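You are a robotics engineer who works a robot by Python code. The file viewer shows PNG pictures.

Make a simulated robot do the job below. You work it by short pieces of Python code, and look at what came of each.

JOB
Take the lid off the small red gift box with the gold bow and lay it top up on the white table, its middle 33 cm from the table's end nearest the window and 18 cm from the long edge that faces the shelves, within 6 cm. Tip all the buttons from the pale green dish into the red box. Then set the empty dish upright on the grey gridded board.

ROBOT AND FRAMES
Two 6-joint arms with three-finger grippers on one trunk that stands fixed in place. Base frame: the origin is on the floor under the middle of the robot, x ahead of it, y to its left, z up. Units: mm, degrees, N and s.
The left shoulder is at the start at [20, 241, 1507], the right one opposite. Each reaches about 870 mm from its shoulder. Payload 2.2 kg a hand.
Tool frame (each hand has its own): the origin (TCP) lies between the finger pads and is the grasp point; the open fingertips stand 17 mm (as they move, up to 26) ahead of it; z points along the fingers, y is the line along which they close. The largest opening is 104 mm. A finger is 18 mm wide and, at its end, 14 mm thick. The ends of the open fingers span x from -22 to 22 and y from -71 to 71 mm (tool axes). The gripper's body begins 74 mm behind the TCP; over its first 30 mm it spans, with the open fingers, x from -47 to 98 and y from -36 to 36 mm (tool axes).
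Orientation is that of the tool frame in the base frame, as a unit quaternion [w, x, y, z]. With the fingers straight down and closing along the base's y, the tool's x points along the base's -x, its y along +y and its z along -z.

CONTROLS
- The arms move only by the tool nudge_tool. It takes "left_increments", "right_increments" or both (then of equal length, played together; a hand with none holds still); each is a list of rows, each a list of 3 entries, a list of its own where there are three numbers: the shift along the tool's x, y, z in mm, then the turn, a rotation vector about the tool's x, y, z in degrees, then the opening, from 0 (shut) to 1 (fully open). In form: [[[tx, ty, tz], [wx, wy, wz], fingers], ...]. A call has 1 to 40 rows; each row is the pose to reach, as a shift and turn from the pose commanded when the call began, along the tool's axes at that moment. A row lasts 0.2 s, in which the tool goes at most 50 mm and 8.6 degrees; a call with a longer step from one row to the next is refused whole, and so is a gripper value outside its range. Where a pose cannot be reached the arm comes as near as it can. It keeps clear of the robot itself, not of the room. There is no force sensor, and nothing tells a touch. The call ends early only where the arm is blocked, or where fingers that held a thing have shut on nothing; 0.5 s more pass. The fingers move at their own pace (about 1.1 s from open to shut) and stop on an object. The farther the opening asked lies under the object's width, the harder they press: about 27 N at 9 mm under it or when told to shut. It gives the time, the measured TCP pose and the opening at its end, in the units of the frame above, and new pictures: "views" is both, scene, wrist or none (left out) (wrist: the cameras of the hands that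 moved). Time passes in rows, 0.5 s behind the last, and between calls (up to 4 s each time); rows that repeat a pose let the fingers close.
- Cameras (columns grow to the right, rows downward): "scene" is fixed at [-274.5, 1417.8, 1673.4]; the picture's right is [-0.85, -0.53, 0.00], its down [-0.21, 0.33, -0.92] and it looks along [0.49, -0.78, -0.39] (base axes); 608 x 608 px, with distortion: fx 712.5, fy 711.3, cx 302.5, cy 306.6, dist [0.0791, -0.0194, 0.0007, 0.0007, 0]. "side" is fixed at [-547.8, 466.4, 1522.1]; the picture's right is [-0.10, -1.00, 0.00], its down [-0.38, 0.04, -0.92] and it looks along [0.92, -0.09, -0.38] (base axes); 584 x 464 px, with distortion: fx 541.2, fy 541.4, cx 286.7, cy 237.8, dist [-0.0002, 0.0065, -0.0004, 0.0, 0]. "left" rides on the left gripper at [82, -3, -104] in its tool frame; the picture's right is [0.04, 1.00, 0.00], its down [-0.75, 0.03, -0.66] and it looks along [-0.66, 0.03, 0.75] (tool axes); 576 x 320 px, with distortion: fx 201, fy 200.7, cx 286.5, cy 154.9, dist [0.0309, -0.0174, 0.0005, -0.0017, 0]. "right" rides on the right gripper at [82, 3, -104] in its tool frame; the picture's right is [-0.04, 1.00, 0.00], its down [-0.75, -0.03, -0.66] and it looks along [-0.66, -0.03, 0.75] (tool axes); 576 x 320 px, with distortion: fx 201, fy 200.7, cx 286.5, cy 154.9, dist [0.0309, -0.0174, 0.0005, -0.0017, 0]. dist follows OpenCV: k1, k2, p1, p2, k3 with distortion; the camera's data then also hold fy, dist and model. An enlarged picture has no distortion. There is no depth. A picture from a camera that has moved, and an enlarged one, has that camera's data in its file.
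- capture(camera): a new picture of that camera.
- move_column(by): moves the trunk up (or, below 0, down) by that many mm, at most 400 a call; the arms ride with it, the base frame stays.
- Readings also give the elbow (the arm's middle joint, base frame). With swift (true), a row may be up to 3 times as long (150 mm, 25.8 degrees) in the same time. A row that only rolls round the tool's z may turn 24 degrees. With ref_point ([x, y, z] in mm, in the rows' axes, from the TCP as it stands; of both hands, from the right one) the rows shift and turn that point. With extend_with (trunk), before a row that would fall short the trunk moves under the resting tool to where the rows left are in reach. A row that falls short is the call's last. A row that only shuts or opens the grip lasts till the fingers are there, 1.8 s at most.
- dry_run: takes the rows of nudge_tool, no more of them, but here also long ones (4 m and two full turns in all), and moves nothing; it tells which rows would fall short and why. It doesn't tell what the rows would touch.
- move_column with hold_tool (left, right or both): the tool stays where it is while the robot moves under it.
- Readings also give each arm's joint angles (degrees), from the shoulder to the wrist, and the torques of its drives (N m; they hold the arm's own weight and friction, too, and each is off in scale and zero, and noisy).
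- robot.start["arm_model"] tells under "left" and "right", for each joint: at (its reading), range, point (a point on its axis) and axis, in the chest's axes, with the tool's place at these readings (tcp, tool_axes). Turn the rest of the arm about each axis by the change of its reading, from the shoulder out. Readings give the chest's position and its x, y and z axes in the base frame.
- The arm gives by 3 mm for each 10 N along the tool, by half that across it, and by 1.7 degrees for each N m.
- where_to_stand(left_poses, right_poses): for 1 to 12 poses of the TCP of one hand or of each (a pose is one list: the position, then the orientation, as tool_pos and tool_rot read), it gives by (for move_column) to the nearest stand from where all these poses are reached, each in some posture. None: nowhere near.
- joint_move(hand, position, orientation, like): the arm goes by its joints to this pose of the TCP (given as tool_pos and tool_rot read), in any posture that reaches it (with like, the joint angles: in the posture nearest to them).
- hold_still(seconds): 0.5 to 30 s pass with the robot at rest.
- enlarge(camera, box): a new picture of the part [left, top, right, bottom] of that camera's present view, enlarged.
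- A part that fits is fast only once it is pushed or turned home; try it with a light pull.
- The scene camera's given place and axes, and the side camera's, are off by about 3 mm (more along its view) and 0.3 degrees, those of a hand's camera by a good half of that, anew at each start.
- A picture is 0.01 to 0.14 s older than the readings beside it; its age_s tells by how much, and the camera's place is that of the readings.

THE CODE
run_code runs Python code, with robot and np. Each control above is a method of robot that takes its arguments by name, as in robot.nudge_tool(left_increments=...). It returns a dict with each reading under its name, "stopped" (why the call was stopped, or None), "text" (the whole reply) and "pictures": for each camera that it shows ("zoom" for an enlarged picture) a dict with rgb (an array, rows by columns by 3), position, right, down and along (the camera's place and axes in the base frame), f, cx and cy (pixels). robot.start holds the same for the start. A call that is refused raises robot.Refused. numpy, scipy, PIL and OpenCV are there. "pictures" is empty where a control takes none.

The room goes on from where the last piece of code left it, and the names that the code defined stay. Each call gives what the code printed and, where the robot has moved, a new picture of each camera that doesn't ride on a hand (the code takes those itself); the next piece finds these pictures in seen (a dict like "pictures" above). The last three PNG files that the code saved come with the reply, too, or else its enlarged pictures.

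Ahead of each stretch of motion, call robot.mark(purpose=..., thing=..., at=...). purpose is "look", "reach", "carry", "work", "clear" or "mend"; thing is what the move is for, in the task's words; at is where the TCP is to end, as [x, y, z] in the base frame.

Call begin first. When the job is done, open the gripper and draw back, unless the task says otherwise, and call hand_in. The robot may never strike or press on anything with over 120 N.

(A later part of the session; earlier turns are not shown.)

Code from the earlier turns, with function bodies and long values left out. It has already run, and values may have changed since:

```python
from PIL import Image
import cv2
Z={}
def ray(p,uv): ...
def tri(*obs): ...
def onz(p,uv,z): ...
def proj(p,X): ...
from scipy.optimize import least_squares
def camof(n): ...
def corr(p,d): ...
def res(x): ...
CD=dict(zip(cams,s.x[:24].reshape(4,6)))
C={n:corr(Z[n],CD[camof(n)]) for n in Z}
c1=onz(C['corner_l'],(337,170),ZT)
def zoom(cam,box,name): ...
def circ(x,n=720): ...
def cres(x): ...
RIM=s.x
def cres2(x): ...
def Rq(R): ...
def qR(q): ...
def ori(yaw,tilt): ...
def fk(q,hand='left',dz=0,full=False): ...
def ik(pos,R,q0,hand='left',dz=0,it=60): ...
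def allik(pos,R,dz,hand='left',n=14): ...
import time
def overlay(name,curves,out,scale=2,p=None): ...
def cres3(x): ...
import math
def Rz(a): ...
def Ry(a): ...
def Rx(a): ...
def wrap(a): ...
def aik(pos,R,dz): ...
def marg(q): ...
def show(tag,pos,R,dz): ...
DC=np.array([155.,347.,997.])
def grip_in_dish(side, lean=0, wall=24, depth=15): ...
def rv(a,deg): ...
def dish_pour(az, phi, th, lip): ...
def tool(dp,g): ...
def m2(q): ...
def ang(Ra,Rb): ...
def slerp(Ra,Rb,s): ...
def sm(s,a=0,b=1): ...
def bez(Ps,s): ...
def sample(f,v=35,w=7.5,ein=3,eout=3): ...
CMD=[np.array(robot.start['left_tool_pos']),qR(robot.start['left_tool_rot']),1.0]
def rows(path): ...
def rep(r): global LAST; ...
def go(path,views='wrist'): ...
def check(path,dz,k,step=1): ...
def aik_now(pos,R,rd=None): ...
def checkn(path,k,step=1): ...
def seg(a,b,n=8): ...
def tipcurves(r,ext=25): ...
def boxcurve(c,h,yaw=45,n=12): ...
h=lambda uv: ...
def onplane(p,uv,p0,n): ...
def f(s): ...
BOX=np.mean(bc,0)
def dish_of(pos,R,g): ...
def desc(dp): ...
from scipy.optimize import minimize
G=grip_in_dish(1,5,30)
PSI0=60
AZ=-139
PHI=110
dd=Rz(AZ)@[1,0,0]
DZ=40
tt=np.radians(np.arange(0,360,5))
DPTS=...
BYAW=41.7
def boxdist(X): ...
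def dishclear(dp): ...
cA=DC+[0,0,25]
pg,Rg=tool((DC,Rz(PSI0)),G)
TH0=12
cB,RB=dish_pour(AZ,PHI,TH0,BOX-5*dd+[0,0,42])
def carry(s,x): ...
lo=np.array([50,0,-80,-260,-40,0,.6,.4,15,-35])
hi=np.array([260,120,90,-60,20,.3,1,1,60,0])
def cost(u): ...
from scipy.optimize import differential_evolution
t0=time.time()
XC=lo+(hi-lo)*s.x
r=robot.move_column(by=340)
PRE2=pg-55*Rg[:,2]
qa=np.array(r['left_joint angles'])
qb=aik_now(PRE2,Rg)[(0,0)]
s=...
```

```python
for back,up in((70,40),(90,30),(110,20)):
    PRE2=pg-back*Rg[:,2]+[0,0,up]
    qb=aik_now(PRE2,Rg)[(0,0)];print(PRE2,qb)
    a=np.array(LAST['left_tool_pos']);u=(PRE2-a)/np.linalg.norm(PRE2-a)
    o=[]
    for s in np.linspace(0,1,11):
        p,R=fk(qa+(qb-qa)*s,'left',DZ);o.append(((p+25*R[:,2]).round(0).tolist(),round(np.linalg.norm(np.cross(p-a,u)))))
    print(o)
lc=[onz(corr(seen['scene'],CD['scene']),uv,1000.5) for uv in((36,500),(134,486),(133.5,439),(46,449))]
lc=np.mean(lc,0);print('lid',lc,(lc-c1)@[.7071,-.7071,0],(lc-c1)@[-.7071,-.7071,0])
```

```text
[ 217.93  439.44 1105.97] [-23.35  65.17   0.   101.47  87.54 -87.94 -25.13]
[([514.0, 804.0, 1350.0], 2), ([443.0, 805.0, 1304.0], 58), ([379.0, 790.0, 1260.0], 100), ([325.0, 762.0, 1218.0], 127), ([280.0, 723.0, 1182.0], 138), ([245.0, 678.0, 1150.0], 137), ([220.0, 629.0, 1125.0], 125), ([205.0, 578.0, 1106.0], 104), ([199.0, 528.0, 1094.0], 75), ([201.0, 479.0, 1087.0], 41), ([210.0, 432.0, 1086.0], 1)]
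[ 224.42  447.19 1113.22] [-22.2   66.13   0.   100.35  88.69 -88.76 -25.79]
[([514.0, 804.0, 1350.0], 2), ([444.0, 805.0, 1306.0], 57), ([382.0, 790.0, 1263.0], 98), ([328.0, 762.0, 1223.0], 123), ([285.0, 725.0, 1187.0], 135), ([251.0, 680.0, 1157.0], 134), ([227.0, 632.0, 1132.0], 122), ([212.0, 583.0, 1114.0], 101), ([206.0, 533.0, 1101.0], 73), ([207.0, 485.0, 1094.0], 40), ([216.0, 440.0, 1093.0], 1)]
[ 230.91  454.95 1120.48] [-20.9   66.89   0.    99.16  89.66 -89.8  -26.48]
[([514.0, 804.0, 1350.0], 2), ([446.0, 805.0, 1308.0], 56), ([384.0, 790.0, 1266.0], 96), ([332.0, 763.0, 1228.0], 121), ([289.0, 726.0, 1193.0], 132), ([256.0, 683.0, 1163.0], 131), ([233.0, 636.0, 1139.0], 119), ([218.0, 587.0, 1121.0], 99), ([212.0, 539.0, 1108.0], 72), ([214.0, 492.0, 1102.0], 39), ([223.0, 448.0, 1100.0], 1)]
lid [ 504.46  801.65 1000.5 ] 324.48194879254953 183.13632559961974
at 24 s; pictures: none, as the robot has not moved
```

```python
PRE2=pg-90*Rg[:,2]+[0,0,30];qb=aik_now(PRE2,Rg)[(0,0)]
robot.mark(purpose='reach',thing='pale green dish',at=pg.round().tolist())
r=robot.joint_move(hand='left',position=PRE2.tolist(),orientation=[float(x) for x in Rq(Rg)],like=qb.tolist())
CMD[0]=PRE2.copy();CMD[1]=Rg.copy();rep(r)
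zoom('scene',[300,290,470,460],'d1_sc');zoom('side',[190,240,400,420],'d1_sd');zoom('left',[150,20,430,200],'d1_l');
```

```text
stopped None t 26.6 pos [223.6, 446.8, 1113.1] cmd [ 224.42  447.19 1113.22] rot err 0.15 w 38.9 
 q [-22.5, 66.2, 0.0, 100.8, 88.5, -88.6, -25.3] tq [6.05, 13.39, -0.42, 4.0, 0.69, -0.54, -0.05] chest [0.1, 0.8, 1546.0]
at 27 s; pictures: scene, side, d1_sc.png, d1_sd.png, d1_l.png
```

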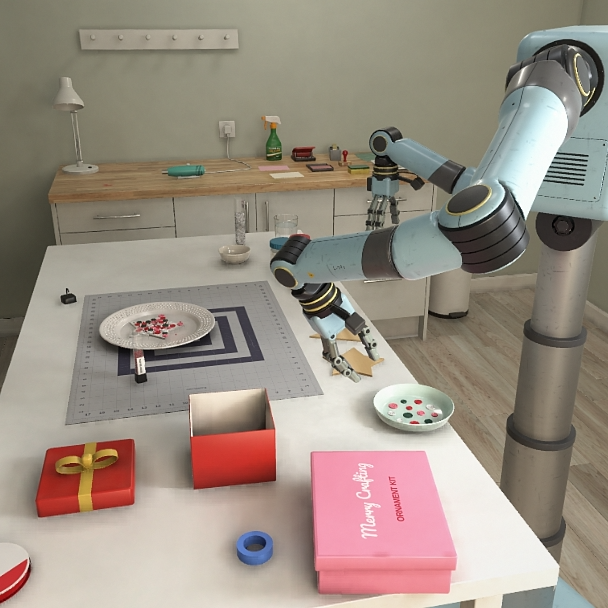

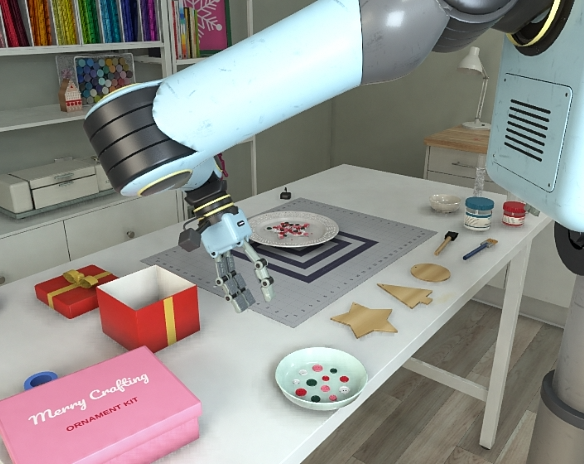

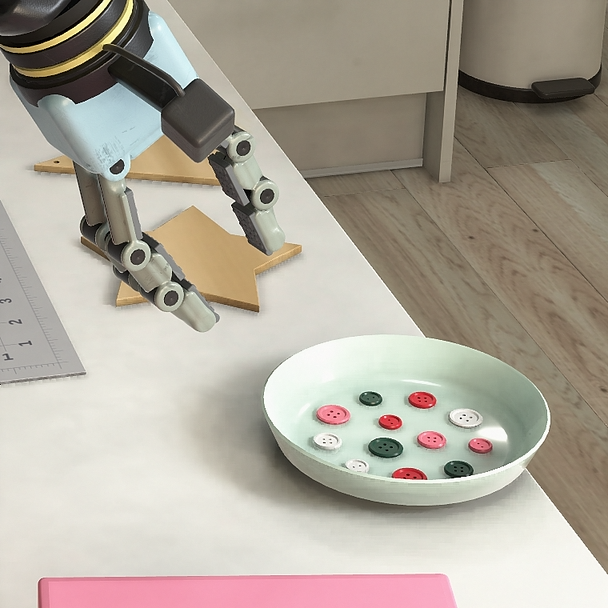

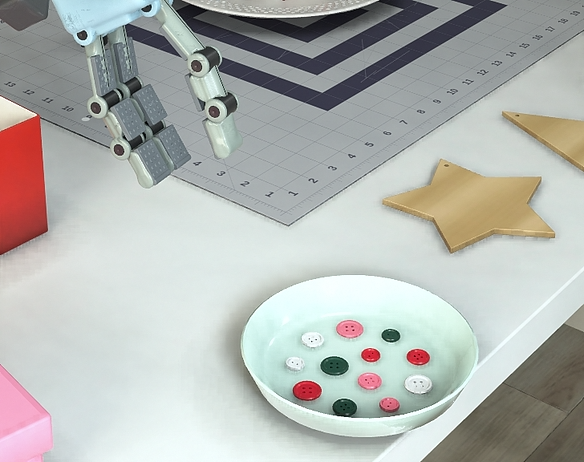

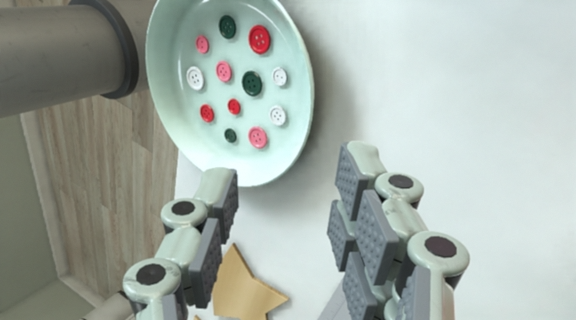

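```python
pm=np.array(LAST['left_tool_pos']);Rm=qR(LAST['left_tool_rot'])
offs=[]
for n,a,b,nom in (('thumb dist',(267,196),(213.5,111.5),[10.7,-34.3,-4]),('thumb mid',(243,148),(196,66),[10.7,-36.4,-33.5]),('f dist',(171,298),(119,150),[23.3,34.3,-4]),('f mid',(138,257),(95.5,107),[23.3,36.4,-33.5])):
    X,e=tri((C['d1_sc'],a),(C['d1_sd'],b));t=Rm.T@(X-pm);print(n,X,e,'tool',t,'off base',Rm@(t-nom));offs.append(Rm@(t-nom))
overlay('d1_l',[(circ(RIM,120),(255,0,0))],'o1.png')
rim_l=[(146,50),(152,100),(172,145),(250,186),(285,172),(308,135),(314,90),(303,40),(280,3)]
for n,a,b,c in (('pink',(333,413),(349,328),(258,137)),('white',(464,417),(418,384),(195,77)),('green',(385,446),(334,364),(252,83))):
    X,e=tri((C['d1_sc'],a),(C['d1_sd'],b));o,d=ray(C['d1_l'],c);print(n,X,'cam offset',(X-o)-d*((X-o)@d))
```

```text
thumb dist [ 198.2  431.2 1139.4] [0.7, 0.7] tool [ 15.06 -35.8   -8.45] off base [-2.88  2.92  4.93]
thumb mid [ 207.3  440.6 1165.8] [0.7, 0.7] tool [ 14.46 -37.97 -37.82] off base [-2.44  2.5   4.81]
f dist [ 217.1  489.4 1106. ] [0.5, 0.5] tool [27.7  32.75 -8.21] off base [-3.    2.82  4.75]
f mid [ 227.8  502.8 1130.6] [0.2, 0.2] tool [ 27.75  35.19 -38.1 ] off base [-2.78  3.24  4.92]
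pink [194.8 346.9 979.1] cam offset [-4.95 -3.62  2.5 ]
white [135.4 313.2 978.6] cam offset [-3.79 -3.03  3.52]
green [158.4 361.9 979.2] cam offset [-5.03 -3.33  2.84]
at 27 s; pictures: o1.png
```

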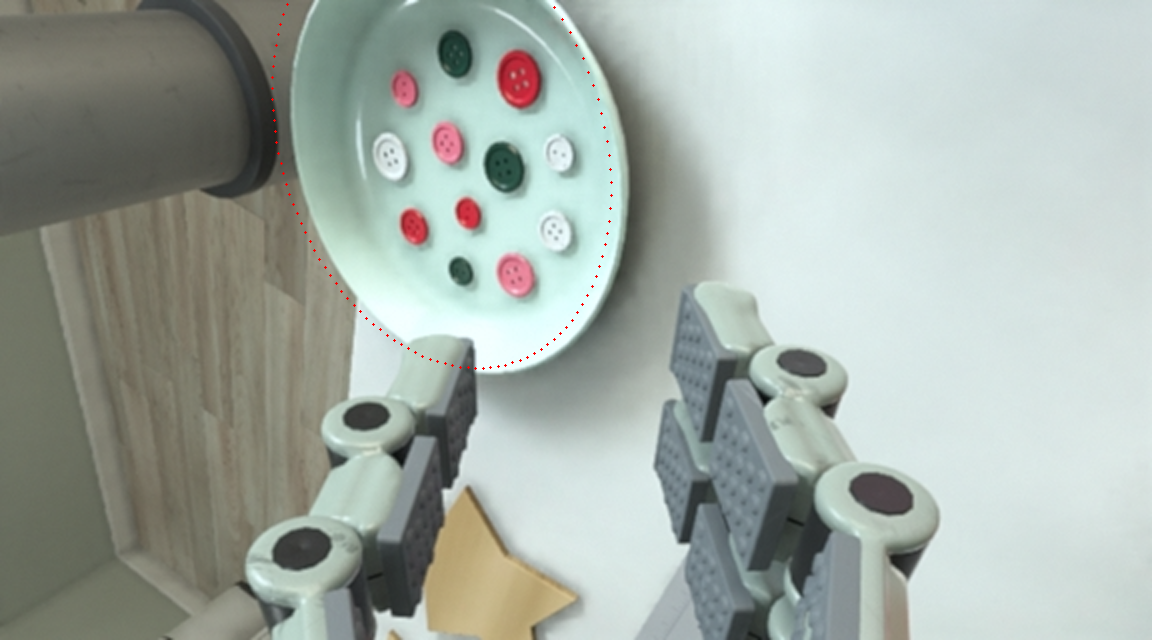

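```python
OFF=np.array([-3.6,2.5,4.5])   # camera world minus commanded
p0=CMD[0].copy();PD=pg-OFF
path=sample(lambda s:(bez([p0,PD-45*Rg[:,2],PD],s),Rg,.38-.19*sm(s,0,.5)),v=22,ein=2,eout=5)
robot.mark(purpose='reach',thing='pale green dish',at=PD.round().tolist())
r=go(path)
zoom('scene',[335,340,465,470],'d2_sc');zoom('side',[240,310,375,417],'d2_sd');zoom('left',[190,40,390,180],'d2_l');
```

```text
stopped None t 29.0 pos [198.6, 408.7, 1001.1] cmd [ 198.81  409.79 1001.08] rot err 0.09 w 19.2 
 q [-18.0, 43.0, 0.0, 91.3, 66.0, -92.9, -33.3] tq [4.47, 10.6, -0.36, 5.28, 0.48, -0.69, -0.04] chest [0.0, 0.5, 1546.0]
at 29 s; pictures: scene, side, d2_sc.png, d2_sd.png, d2_l.png
```

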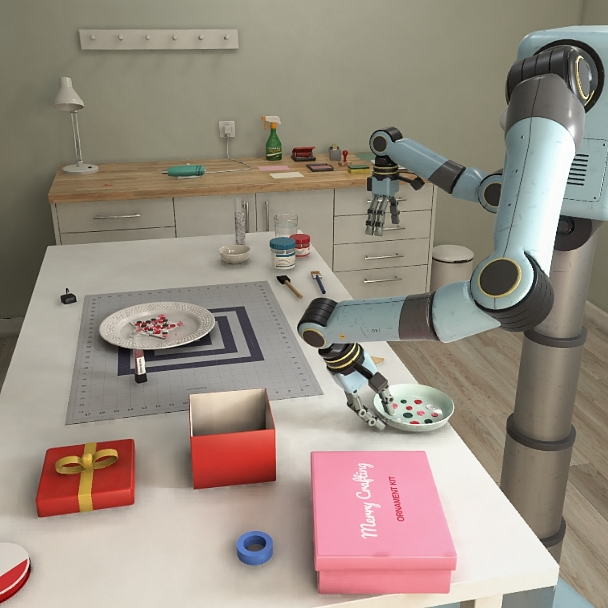

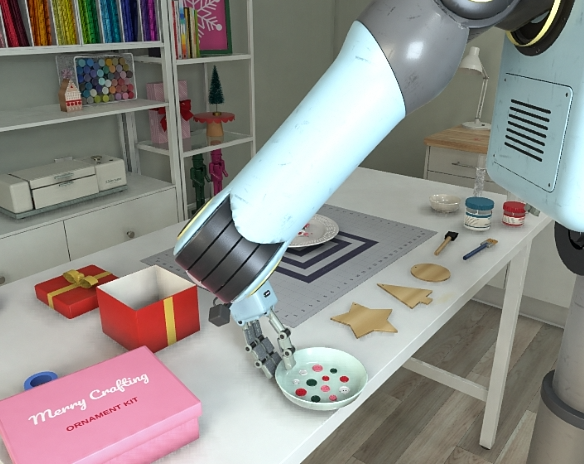

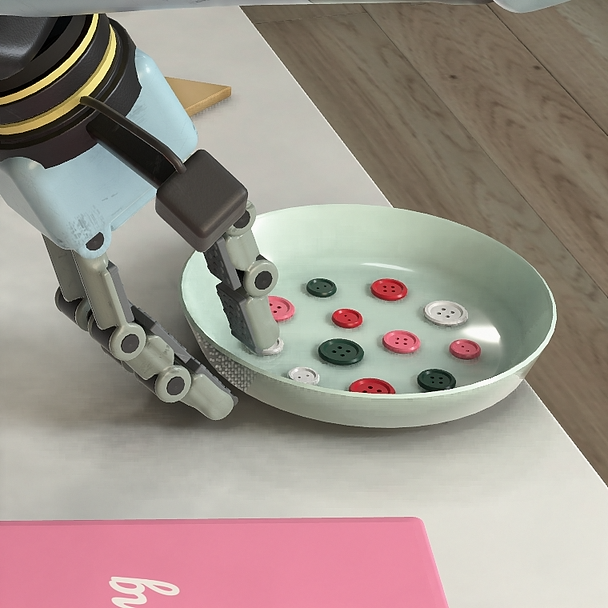

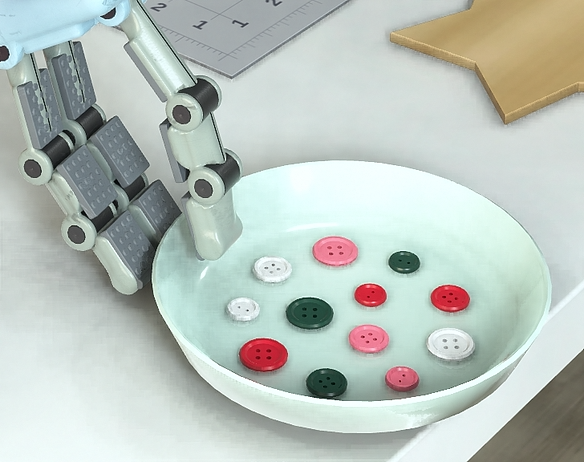

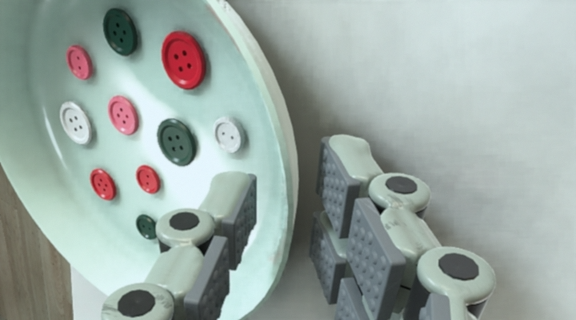

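```python
pm=np.array(LAST['left_tool_pos']);Rm=qR(LAST['left_tool_rot'])
for n,a,b in (('thumb dist',(263,279),(202.5,188)),('f dist',(175,385),(75.5,234)),('thumb tip',(255,354),(198,257)),('f tip',(235,406),(142,285))):
    X,e=tri((C['d2_sc'],a),(C['d2_sd'],b));print(n,X,e,'vs plan',Rg.T@(X-pg),'r',np.hypot(*(X-DC)[:2]))
r=go([(PD,Rg,0.)])
zoom('scene',[335,340,465,470],'d3_sc');zoom('side',[240,310,375,417],'d3_sd');zoom('left',[190,40,390,180],'d3_l');
```

```text
thumb dist [ 176.1  399.4 1023.8] [0.5, 0.5] vs plan [ 10.54 -27.06  -4.52] r 56.48867143065056
f dist [188.4 446.3 997.9] [0.3, 0.3] vs plan [23.37 26.39 -4.35] r 104.76664545550746
thumb tip [177.  401.3 992. ] [0.1, 0.1] vs plan [ 8.4  -9.34 21.89] r 58.58745599528965
f tip [174.7 422.7 981.9] [0.7, 0.7] vs plan [21.04 10.76 23.05] r 78.2213525835497
stopped None t 29.8 pos [198.2, 408.9, 999.1] cmd [ 198.81  409.79 1001.08] rot err 0.09 w 5.2 
 q [-18.1, 42.9, 0.0, 91.3, 65.9, -92.8, -33.3] tq [4.26, 11.0, -0.52, 5.81, 0.62, -0.68, 0.0] chest [0.1, 0.5, 1545.9]
at 30 s; pictures: scene, side, d3_sc.png, d3_sd.png, d3_l.png
```

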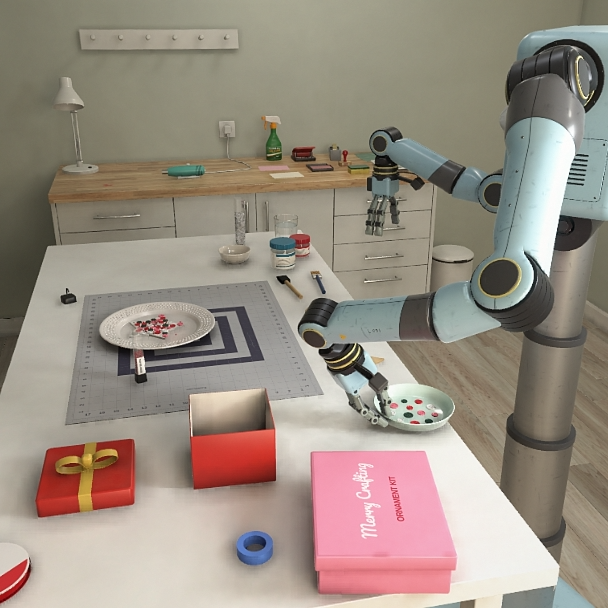

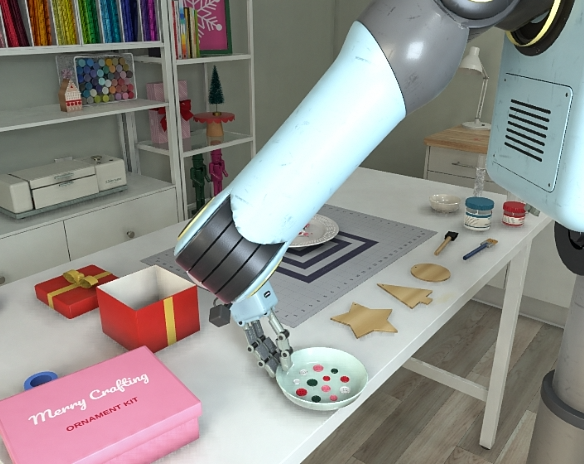

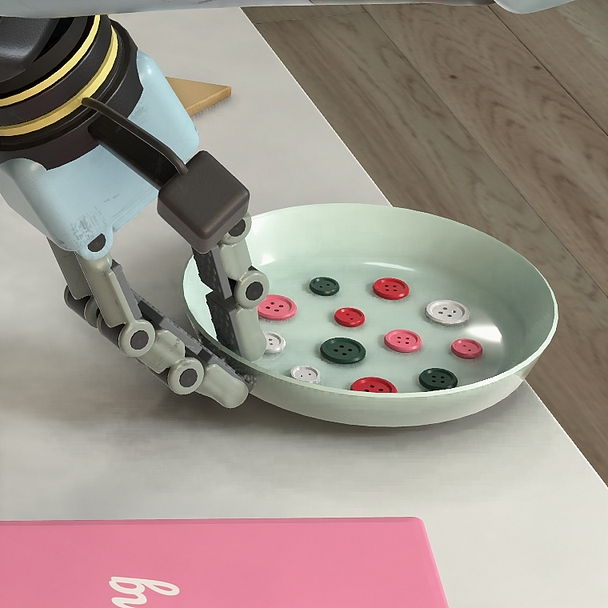

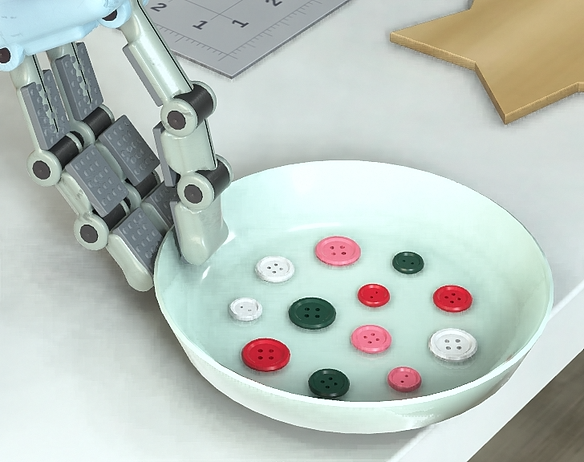

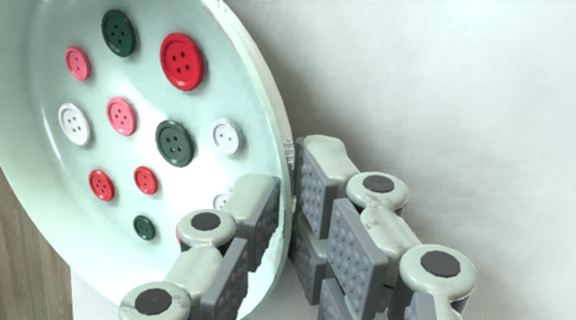

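```python
p0=CMD[0].copy();P1=p0+[12,6,28]
path=sample(lambda s:(bez([p0,p0+[0,0,18],P1],s),Rg,0.),v=9,ein=3,eout=2)
robot.mark(purpose='carry',thing='pale green dish',at=P1.round().tolist())
r=go(path)
zoom('scene',[335,330,465,460],'d4_sc');zoom('side',[240,300,375,407],'d4_sd');zoom('left',[190,40,390,180],'d4_l');
```

```text
stopped None t 31.6 pos [210.8, 415.5, 1028.4] cmd [ 210.81  415.79 1029.08] rot err 0.09 w 6.2 
 q [-17.6, 46.9, 0.0, 94.0, 70.0, -94.1, -30.5] tq [4.06, 11.74, -0.89, 5.7, 0.69, -0.51, 0.0] chest [0.0, 0.5, 1546.0]
at 32 s; pictures: scene, side, d4_sc.png, d4_sd.png, d4_l.png
```

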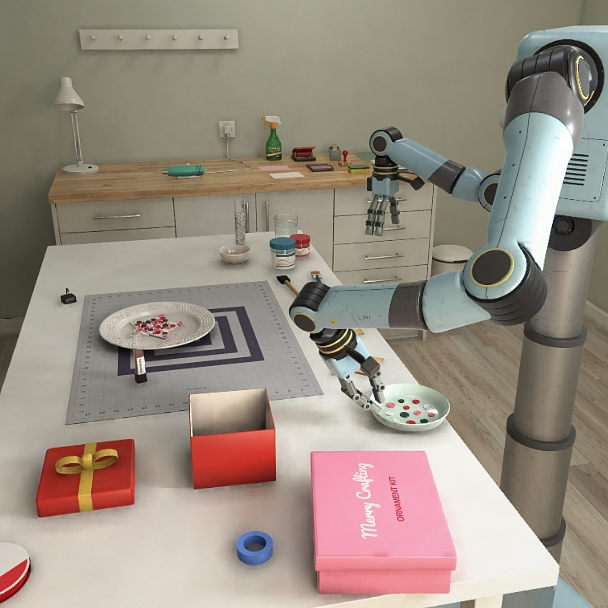

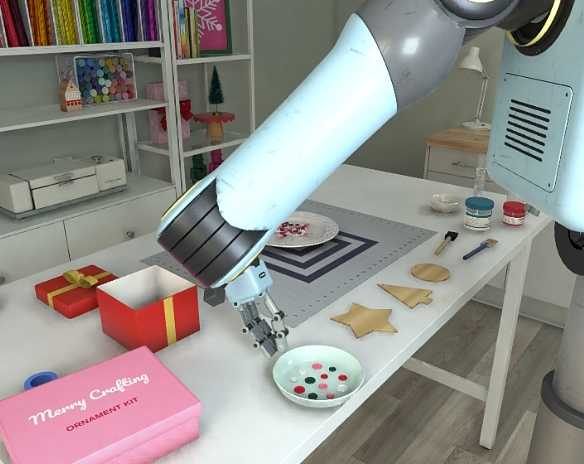

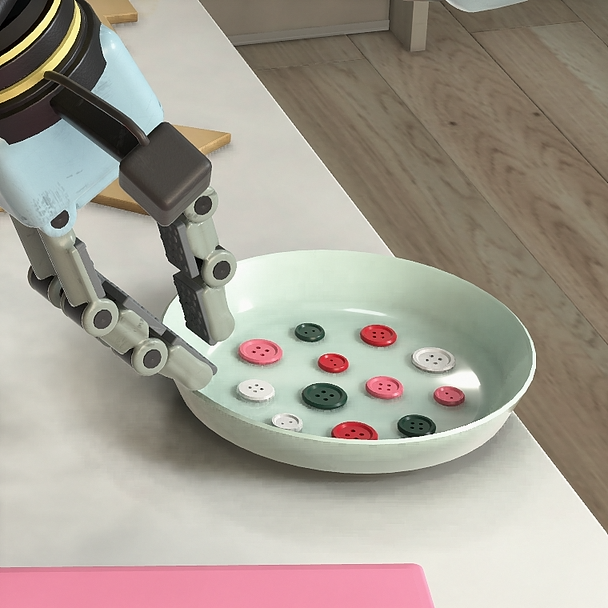

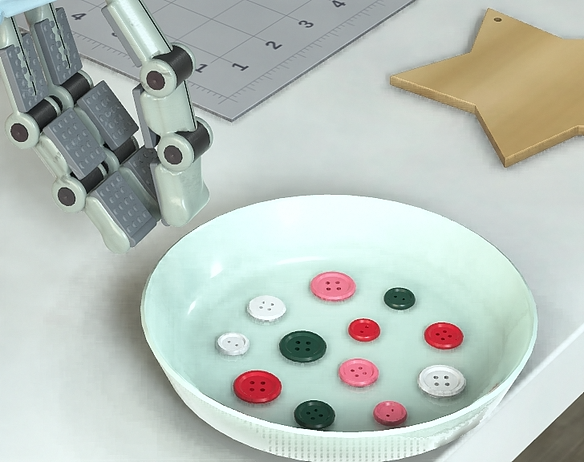

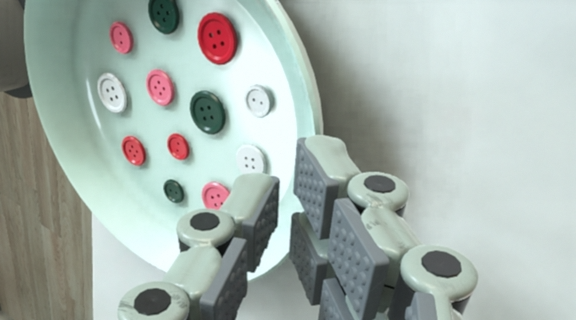

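```python
print(LAST['text'])
r=robot.capture(camera='left');print(r['text'])
zoom('left',[250,80,340,150],'d5_l');zoom('scene',[345,362,405,422],'d5_sc');zoom('side',[240,310,310,365],'d5_sd');
```

```text
time: 31.6
left_tool_pos: [210.8, 415.5, 1028.4]
left_tool_rot: [-0.108, 0.26, 0.929, -0.239]
left_gripper_width: 6.2
left_joint angles: [-17.6, 46.9, 0.0, 94.0, 70.0, -94.1, -30.5]
left_joint torques: [4.06, 11.74, -0.89, 5.7, 0.69, -0.51, 0.0]
left_elbow: [-20.2, 491.4, 1314.6]
right_tool_pos: [510.6, -241.6, 1133.8]
right_tool_rot: [-0.018, 0.0, 1.0, -0.001]
right_gripper_width: 103.9
right_joint angles: [28.6, 0.0, 0.0, 82.6, 0.0, -113.4, 0.0]
right_joint torques: [18.94, 0.47, -0.93, 7.94, 0.17, -0.16, -0.01]
right_elbow: [210.5, -241.5, 1259.6]
left joints allow a turn about the tool's z of: [140.0, -200.0]
trunk travel left (down, up): [-738.0, 3.0]
chest position: [0.0, 0.5, 1546.0]
chest axes: [[1.0, 0.0, 0.0004], [0.0, 1.0, -0.0001], [-0.0004, 0.0001, 1.0]]
taken
at 32 s; pictures: d5_l.png, d5_sc.png, d5_sd.png
```

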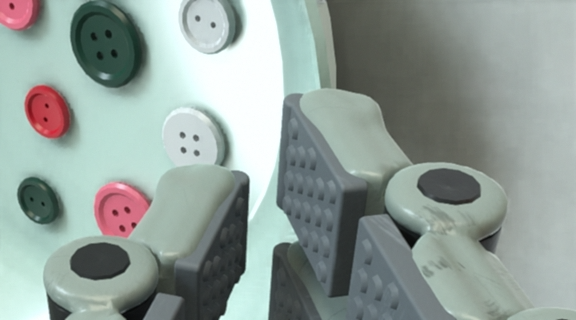

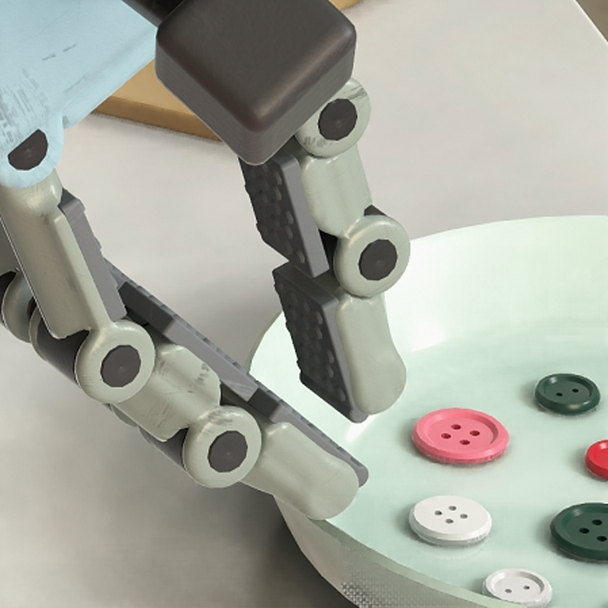

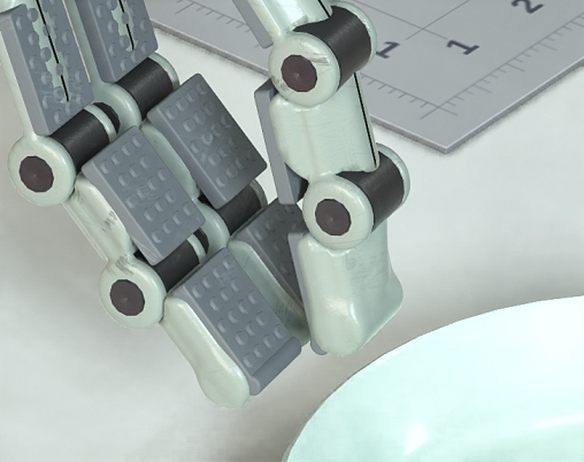

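```python
pm=np.array(LAST['left_tool_pos']);Rm=qR(LAST['left_tool_rot'])
for n,a,b in (('pink',(261,350),(332,285)),('white',(433,358),(442,380)),('green',(325,394),(302,345)),('red',(378,334),(443,334)),('w2',(255,389),(266,306)),('pk2',(449,395),(390,411))):
    print(n,tri((C['d4_sc'],a),(C['d4_sd'],b)))
for n,a,b in (('pink',(276,306),(337,250)),('white',(448,311),(452,343)),('green',(343,350),(311,311)),('red',(391,287),(452,297)),('pk2',(466,348),(404,378))):
    print('before',n,tri((C['d3_sc'],a),(C['d3_sd'],b)))
for n,a,b in (('thumb dist',(377,259),(329,215)),('thumb mid',(338,119),(297,71)),('f dist',(227,452),(126,298)),('f mid',(120,366),(34,173))):
    X,e=tri((C['d5_sc'],a),(C['d5_sd'],b));print(n,X,e,Rg.T@(X-CMD[0]-OFF))
for n,a,b in (('thumb dist',(254,291),(194,194)),('thumb mid',(238,228),(176,120)),('f dist',(188,378),(88,234)),('f mid',(138,340),(41,170))):
    X,e=tri((C['d3_sc'],a),(C['d3_sd'],b));print('before',n,X,e,Rg.T@(X-PD-OFF))
ims=[cv2.resize(Z[n]['rgb'][100:320,120:480],None,fx=2,fy=2,interpolation=cv2.INTER_CUBIC) for n in('d2_l','d3_l','d4_l')]
Image.fromarray(np.vstack(ims)).save('o1.png')
```

```text
pink (array([199.5, 347. , 979.2]), [0.4, 0.4])
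white (array([138.9, 315.5, 979. ]), [0.5, 0.5])
green (array([163.9, 363.6, 979.2]), [0.3, 0.3])
red (array([165.1, 310.1, 979.1]), [0.3, 0.3])
w2 (array([189.1, 374. , 978.8]), [0.1, 0.1])
pk2 (array([123. , 337.5, 979. ]), [0.0, 0.0])
before pink (array([193.6, 346. , 979.5]), [0.3, 0.3])
before white (array([133.9, 312.9, 979.7]), [0.3, 0.3])
before green (array([157.6, 361.1, 979.2]), [0.0, 0.0])
before red (array([160.7, 307.6, 979.4]), [0.4, 0.4])
before pk2 (array([117.7, 333.4, 978.7]), [0.2, 0.2])
thumb dist [ 189.7  409.7 1049. ] [0.3, 0.3] [ 11.29 -21.74  -4.29]
thumb mid [ 196.   415.  1077.2] [0.2, 0.2] [ 10.96 -29.14 -32.72]
f dist [ 197.9  448.7 1027.5] [0.2, 0.2] [23.67 21.81 -3.53]
f mid [ 210.5  465.5 1048.9] [0.2, 0.2] [ 23.69  29.17 -32.59]
before thumb dist [ 178.3  402.4 1019.6] [0.3, 0.3] [  9.98 -21.75  -2.77]
before thumb mid [ 183.7  408.4 1048.4] [0.1, 0.1] [ 10.83 -29.32 -31.7 ]
before f dist [185.4 441.7 999.7] [0.2, 0.2] [23.57 20.74 -3.15]
before f mid [ 198.7  458.2 1020.3] [0.3, 0.3] [ 22.78  28.58 -31.63]
at 32 s; pictures: o1.png
```

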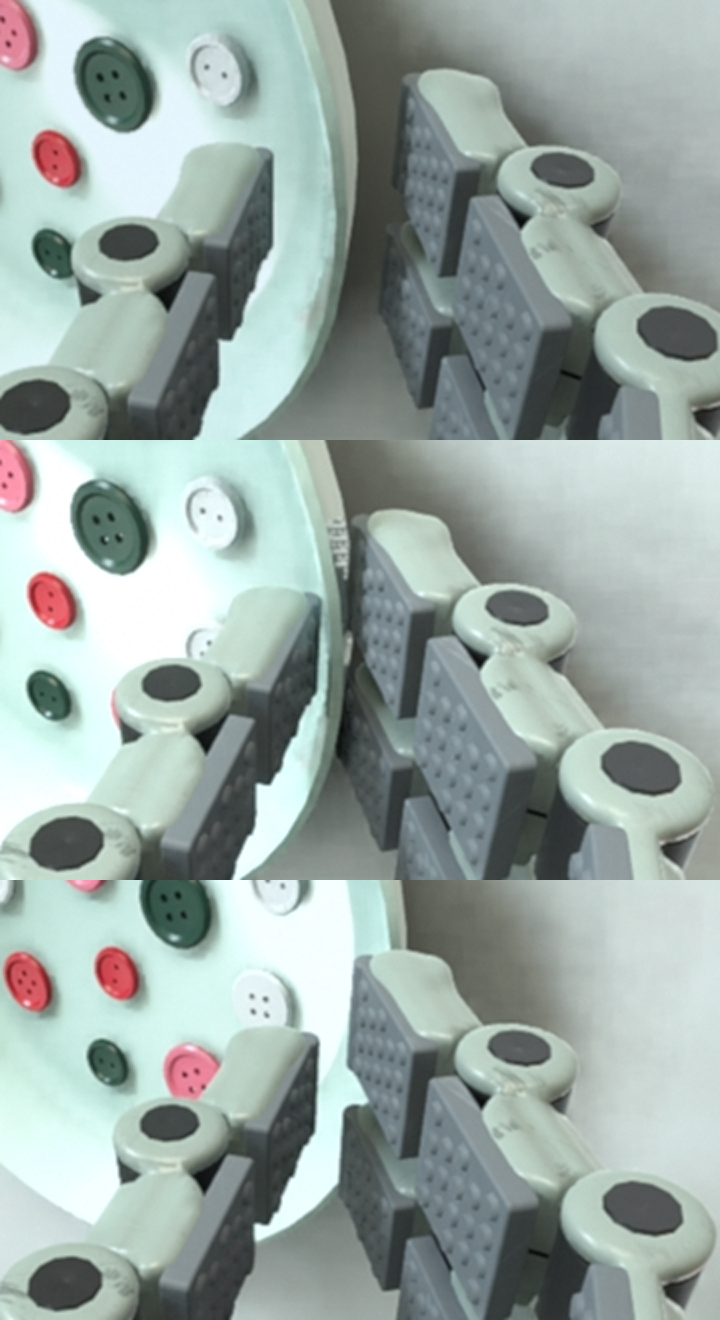

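```python
robot.mark(purpose='mend',thing='pale green dish',at=CMD[0].round().tolist())
r=go([(CMD[0].copy(),Rg,0.)])
print(r['text'][:300])
zoom('left',[250,80,340,150],'d6_l');
```

```text
stopped stopped in row 1 (left hand): the held thing left the tool; the commanded pose is now the measured one t 32.3 pos [210.6, 415.4, 1028.1] cmd [ 210.81  415.79 1029.08] rot err 0.09 w 0.0 
 q [-17.6, 46.8, 0.0, 94.0, 70.0, -94.1, -30.6] tq [5.13, 11.04, -0.51, 5.44, 0.51, -0.65, -0.05] chest [0.0, 0.5, 1546.0]
time: 32.3
left_tool_pos: [210.6, 415.4, 1028.1]
left_tool_rot: [-0.108, 0.26, 0.929, -0.239]
left_gripper_width: 0.0
left_joint angles: [-17.6, 46.8, 0.0, 94.0, 70.0, -94.1, -30.6]
left_joint torques: [5.13, 11.04, -0.51, 5.44, 0.51, -0.65, -0.05]
left_elbow: [-20.2, 491.4, 1314.6]
right_tool_pos: [510.6, -241.6, 1133.8]
right_tool_rot: [-0.018, 0.0, 1.0, -0.001]
right_gripper_width: 103.9
right_joint angles: [28.6, 0.0, 0.0, 82.6, 0.0, -113.4, 0.0]
right_joint torques: [18.19, -0.07, -0.22, 7.42, 0.06, -0.21, 0.07]
right_elbow: [210.5, -241.5, 1259.6]
left joints allow a turn about the tool's z of: [140.0, -200.0]
trunk travel left (down, up): [-738.0, 4.0]
chest position: [0.0, 0.5, 1546.0]
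chest axes: [[1.0, 0.0, 0.0004], [0.0, 1.0, -0.0001], [-0.0004, 0.0001, 1.0]]
stopped in row 1 (left hand): the held thing left the tool; the commanded pose is now the measured one
time: 32.3
left_tool_pos: [210.6, 415.4, 1028.1]
left_tool_rot: [-0.108, 0.26, 0.929, -0.239]
left_gripper_width: 0.0
left_joint angles: [-17.6, 46.8, 0.0, 94.0, 70.0, -94.1, -30.6]
left_joint torques: [5.13, 11.04, -0.51, 5.44, 0.51, -0.65, -0.05]
left_elbow: [-20.2, 491.4, 1314.6]
right_tool_pos:
at 32 s; pictures: scene, side, d6_l.png
```

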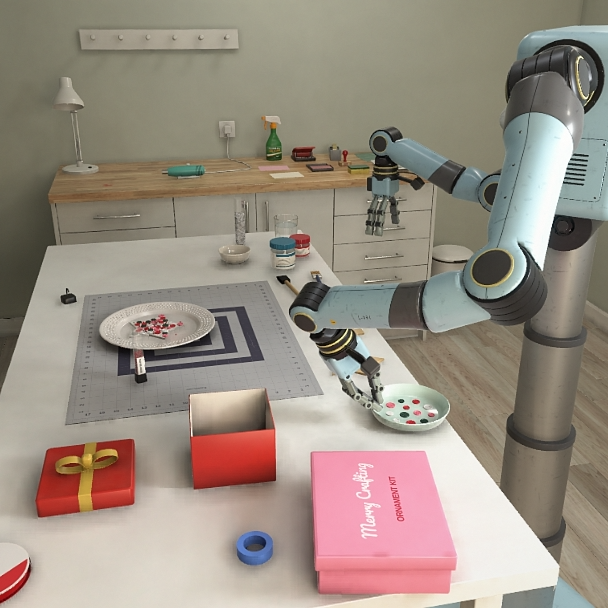

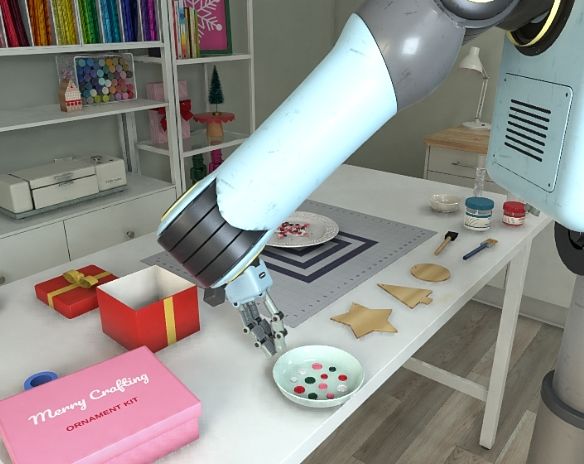

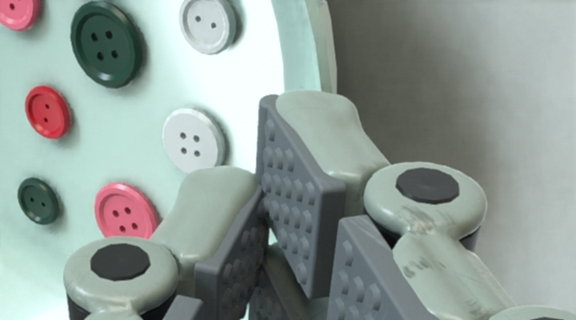

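```python
CMD[0]=np.array(LAST['left_tool_pos']);CMD[1]=qR(LAST['left_tool_rot'])
zoom('scene',[358,358,462,462],'e_sc');zoom('side',[262,333,372,421],'e_sd')
DC=np.array([160.1,349.2,997.])
overlay('e_sc',[(circ([*DC,73],90),(255,0,0))],'o1.png',1);overlay('e_sd',[(circ([*DC,73],90),(255,0,0))],'o2.png',2)
def grip2(L,lean,depth):
    z=np.array([-math.sin(math.radians(L)),0,-math.cos(math.radians(L))]);y=np.array([-z[2],0,z[0]])
    R=np.c_[np.cross(y,z),y,z]@Ry(lean)
    tip=np.array([71.0,0,0])+depth*np.array([-math.sin(math.radians(24)),0,-math.cos(math.radians(24))])
    return tip-21.4*R[:,2],R
for lean in (0,3):
  G=grip2(37,lean,16)
  for psi in (50,55,60):print(lean,psi,aik(*tool((DC,Rz(psi)),G),DZ).get((0,0)))
  L2_=[]
  for az in range(-180,-100,5):
      for phi in range(90,160,5):
        d=Rz(az)@[1,0,0];S=[]
        for th in range(18,119,10):
            S.append(aik(*tool(dish_pour(az,phi,th,BOX-min(20,th-18)*d+[0,0,max(-10,55-th)]),G),DZ).get((0,0)))
            if S[-1] is None:break
        if S[-1] is not None:L2_.append((round(min(m2(q) for q in S)),az,phi))
  print(sorted(L2_,reverse=True)[:20])
  for psi in (-55,-65,-75,-80):
    q=aik(*tool((np.array([470,365,999]),Rz(psi)),G),DZ).get((0,0));print('place',psi,None if q is None else q.round(0))
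```

```text
0 50 [ -11.32   39.72    0.     82.83   66.6  -100.09  -46.35]
0 55 [-13.96  42.02   0.    83.29  71.1  -96.04 -42.99]
0 60 [-16.89  44.29   0.    83.88  75.5  -91.68 -39.84]
[(21, -135, 105), (20, -130, 100), (20, -130, 95), (20, -135, 100), (20, -140, 110), (20, -145, 115), (19, -130, 90), (19, -135, 95), (19, -135, 90), (19, -140, 105), (19, -140, 90), (19, -145, 90), (19, -150, 120), (18, -125, 95), (18, -140, 100), (18, -140, 95), (18, -145, 110), (18, -145, 105), (18, -145, 100), (18, -145, 95)]
place -55 None
place -65 [  44.   -6.    0.   23.  -36.  -89. -143.]
place -75 [  31.   -7.    0.   45.  -41.  -91. -156.]
place -80 [  27.   -8.    0.   52.  -43.  -90. -162.]
3 50 [  -9.62   38.1     0.     82.52   62.76 -103.36  -46.24]
3 55 [-12.08  40.42   0.    82.87  67.38 -99.58 -42.69]
3 60 [-14.81  42.71   0.    83.37  71.9  -95.47 -39.35]
[(21, -130, 100), (21, -135, 105), (21, -140, 115), (21, -145, 120), (20, -130, 95), (20, -135, 100), (20, -135, 90), (20, -140, 110), (20, -140, 90), (20, -145, 95), (20, -150, 125), (20, -155, 100), (19, -135, 110), (19, -135, 95), (19, -140, 105), (19, -140, 100), (19, -140, 95), (19, -145, 115), (19, -145, 110), (19, -145, 105)]
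place -55 None
place -65 [  38.   -6.    0.   33.  -38.  -90. -145.]
place -75 [  28.   -8.    0.   50.  -43.  -90. -157.]
place -80 [  24.   -9.    0.   56.  -44.  -89. -163.]
at 32 s; pictures: e_sd.png, o1.png, o2.png
```

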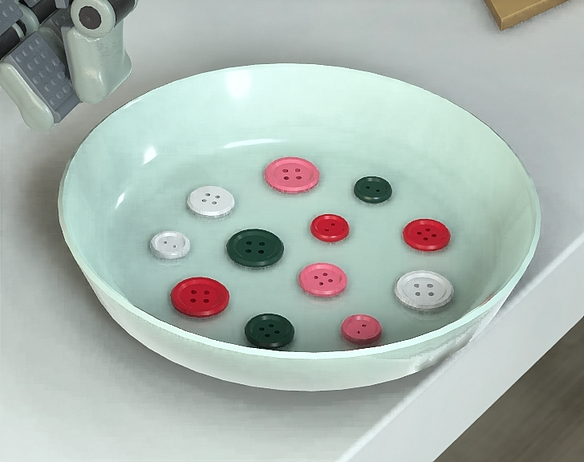

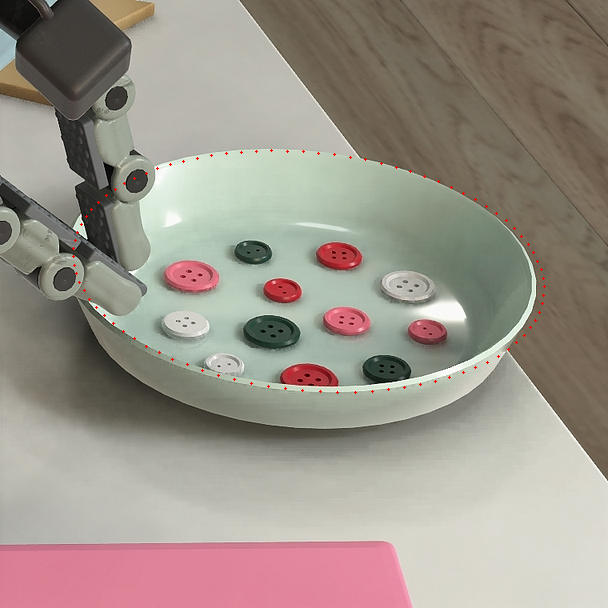

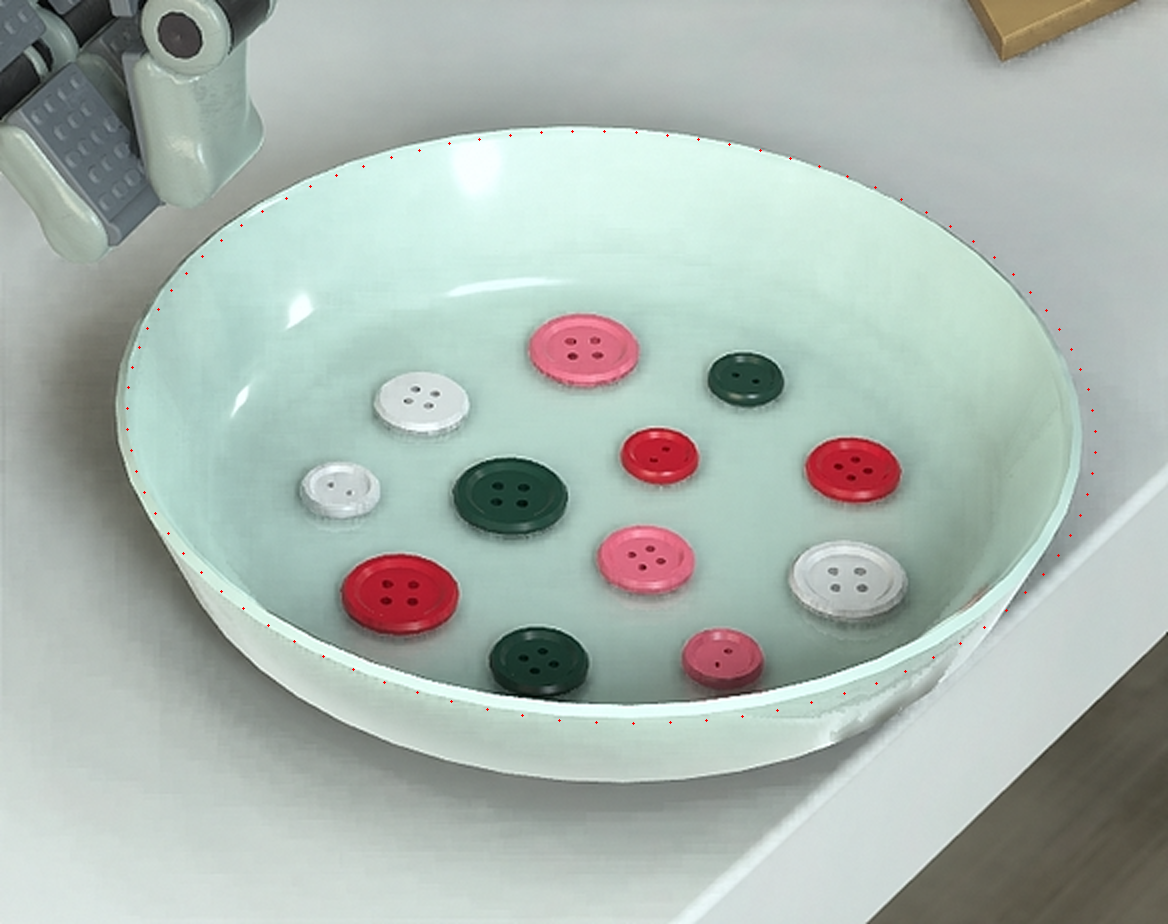

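```python
def fitrim(obs_,x0):
    def f(x):return [np.hypot(*(onz(p,uv,997)[:2]-x))-73 for p,pts in obs_ for uv in pts]
    s=least_squares(f,x0);print('rimfit',s.x,np.abs(s.fun).max());return s.x
xy=fitrim([(C['e_sd'],[(58,205),(290,63),(540.5,220),(310,358),(110,114),(470,114)]),(C['e_sc'],[(537,285),(270,149),(320,391)])],DC[:2])
DC=np.array([*xy,997.])
PSI0=57;G=grip2(37,1,16)
pg,Rg=tool((DC,Rz(PSI0)),G)
OFF=np.array([-3.3,2.7,4.3])
PD=pg-OFF;PO=PD-5*Rg[:,1]
p0=CMD[0].copy();Ra=CMD[1].copy()
print(Rg.T@(p0-PO))
path=[(p0,Ra,.17)]+sample(lambda s:(bez([p0,PD-19*Rg[:,2]-1*Rg[:,1],PD-8*Rg[:,2]-3*Rg[:,1],PO],s),slerp(Ra,Rg,sm(s,0,.6)),.17),v=8,w=3,ein=2,eout=3)
for p,R,g in path:
    o=[]
    for y,z in((-8.8,22.6),(8.8,22.6),(16.3,19)):
        X=p+OFF+R@[0,y,z];o.append((round(float(np.hypot(*(X-DC)[:2])),1),round(float(X[2]),1)))
    print(o)
```

```text
rimfit [161.52 350.59] 1.2285796827167133
[ -0.75 -11.48 -28.83]
[(62.6, 1017.3), (77.8, 1008.5), (86.1, 1007.9)]
[(63.1, 1015.7), (78.3, 1006.9), (86.6, 1006.3)]
[(64.2, 1011.1), (79.3, 1002.0), (87.6, 1001.3)]
[(64.1, 1006.0), (78.9, 996.4), (87.1, 995.3)]
[(62.9, 1002.1), (77.2, 991.9), (85.4, 990.5)]
[(59.9, 997.0), (73.9, 986.4), (82.1, 984.7)]
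[(56.2, 992.7), (70.2, 982.1), (78.4, 980.5)]
[(53.6, 990.4), (67.7, 979.9), (75.8, 978.2)]
[(52.7, 989.7), (66.8, 979.1), (75.0, 977.5)]
at 32 s; pictures: none, as the robot has not moved
```

```python
PO=PO+[0,0,1.0]
path=[(p0,Ra,.17)]+sample(lambda s:(bez([p0,PD-19*Rg[:,2]-1*Rg[:,1],PD-8*Rg[:,2]-3*Rg[:,1],PO],s),slerp(Ra,Rg,sm(s,0,.6)),.17),v=8,w=3,ein=2,eout=3)
robot.mark(purpose='mend',thing='pale green dish',at=PD.round().tolist())
r=go(path)
zoom('scene',[340,380,400,440],'e2_sc');zoom('side',[240,332,310,387],'e2_sd');zoom('left',[230,70,360,160],'e2_l');
```

```text
stopped None t 34.6 pos [206.1, 409.4, 998.8] cmd [205.09 409.23 999.18] rot err 0.26 w 18.1 
 q [-14.1, 42.1, 0.0, 83.6, 71.4, -95.7, -41.0] tq [4.51, 11.35, -0.42, 5.36, 0.68, -0.63, -0.02] chest [0.1, 0.5, 1546.0]
at 35 s; pictures: scene, side, e2_sc.png, e2_sd.png, e2_l.png
```

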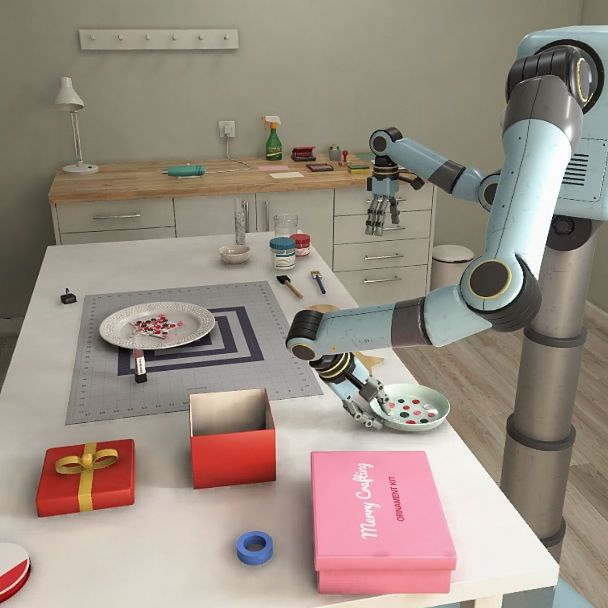

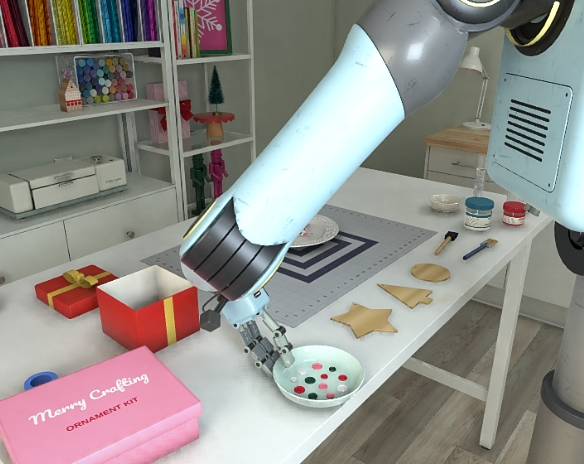

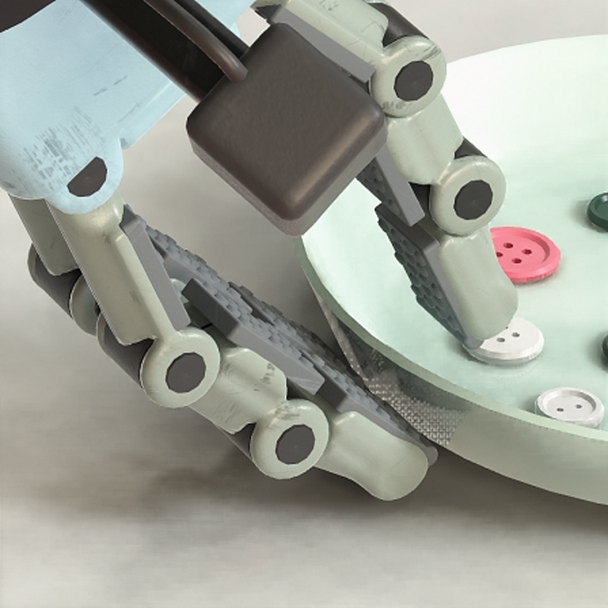

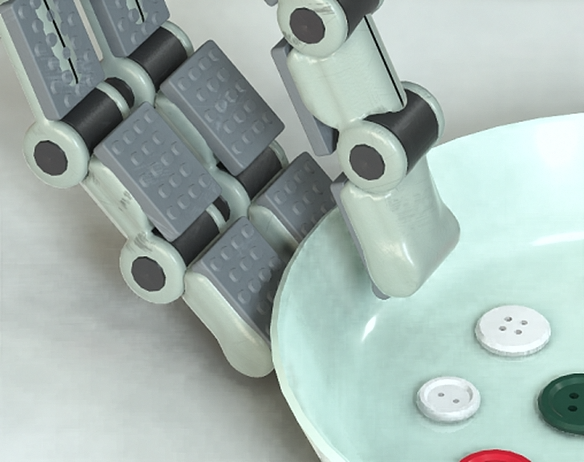

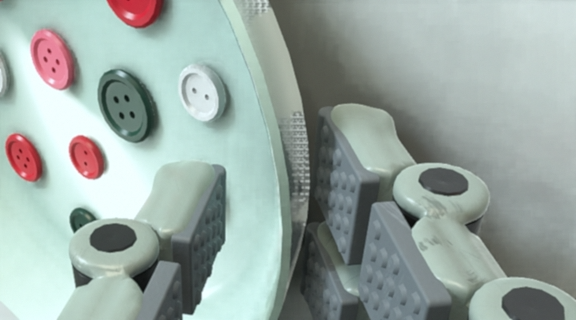

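```python
for n,a,b in (('thumb dist',(473,200),(367,162)),('f dist',(296,444),(148,274)),('thumb tip',(472,348),(380,298))):
    X,e=tri((C['e2_sc'],a),(C['e2_sd'],b));print(n,X,e,'vs plan',Rg.T@(X-PO-OFF),'r',np.hypot(*(X-DC)[:2]))
r=go([((PO+PD)/2,Rg,.12),(PD,Rg,0.),(PD,Rg,0.)])
zoom('scene',[340,380,400,440],'e3_sc');zoom('side',[240,332,310,387],'e3_sd');zoom('left',[230,70,360,160],'e3_l');
```

```text
thumb dist [ 182.9  403.2 1023.5] [0.2, 0.2] vs plan [ 11.19 -26.11  -5.2 ] r 56.78763946498894
f dist [194.6 445.6 992.3] [0.0, 0.0] vs plan [24.47 26.15 -5.28] r 100.60325865694553
thumb tip [182.6 400.9 992.2] [0.2, 0.2] vs plan [ 9.73 -8.95 21.04] r 54.54712125395454
stopped None t 35.3 pos [207.9, 412.9, 996.7] cmd [207.27 412.58 995.17] rot err 0.21 w 5.4 
 q [-13.2, 41.7, 0.0, 82.0, 71.0, -96.1, -42.0] tq [4.75, 10.71, -0.48, 4.4, 0.05, -0.21, -0.09] chest [-1.0, -0.7, 1546.3]
at 35 s; pictures: scene, side, e3_sc.png, e3_sd.png, e3_l.png
```

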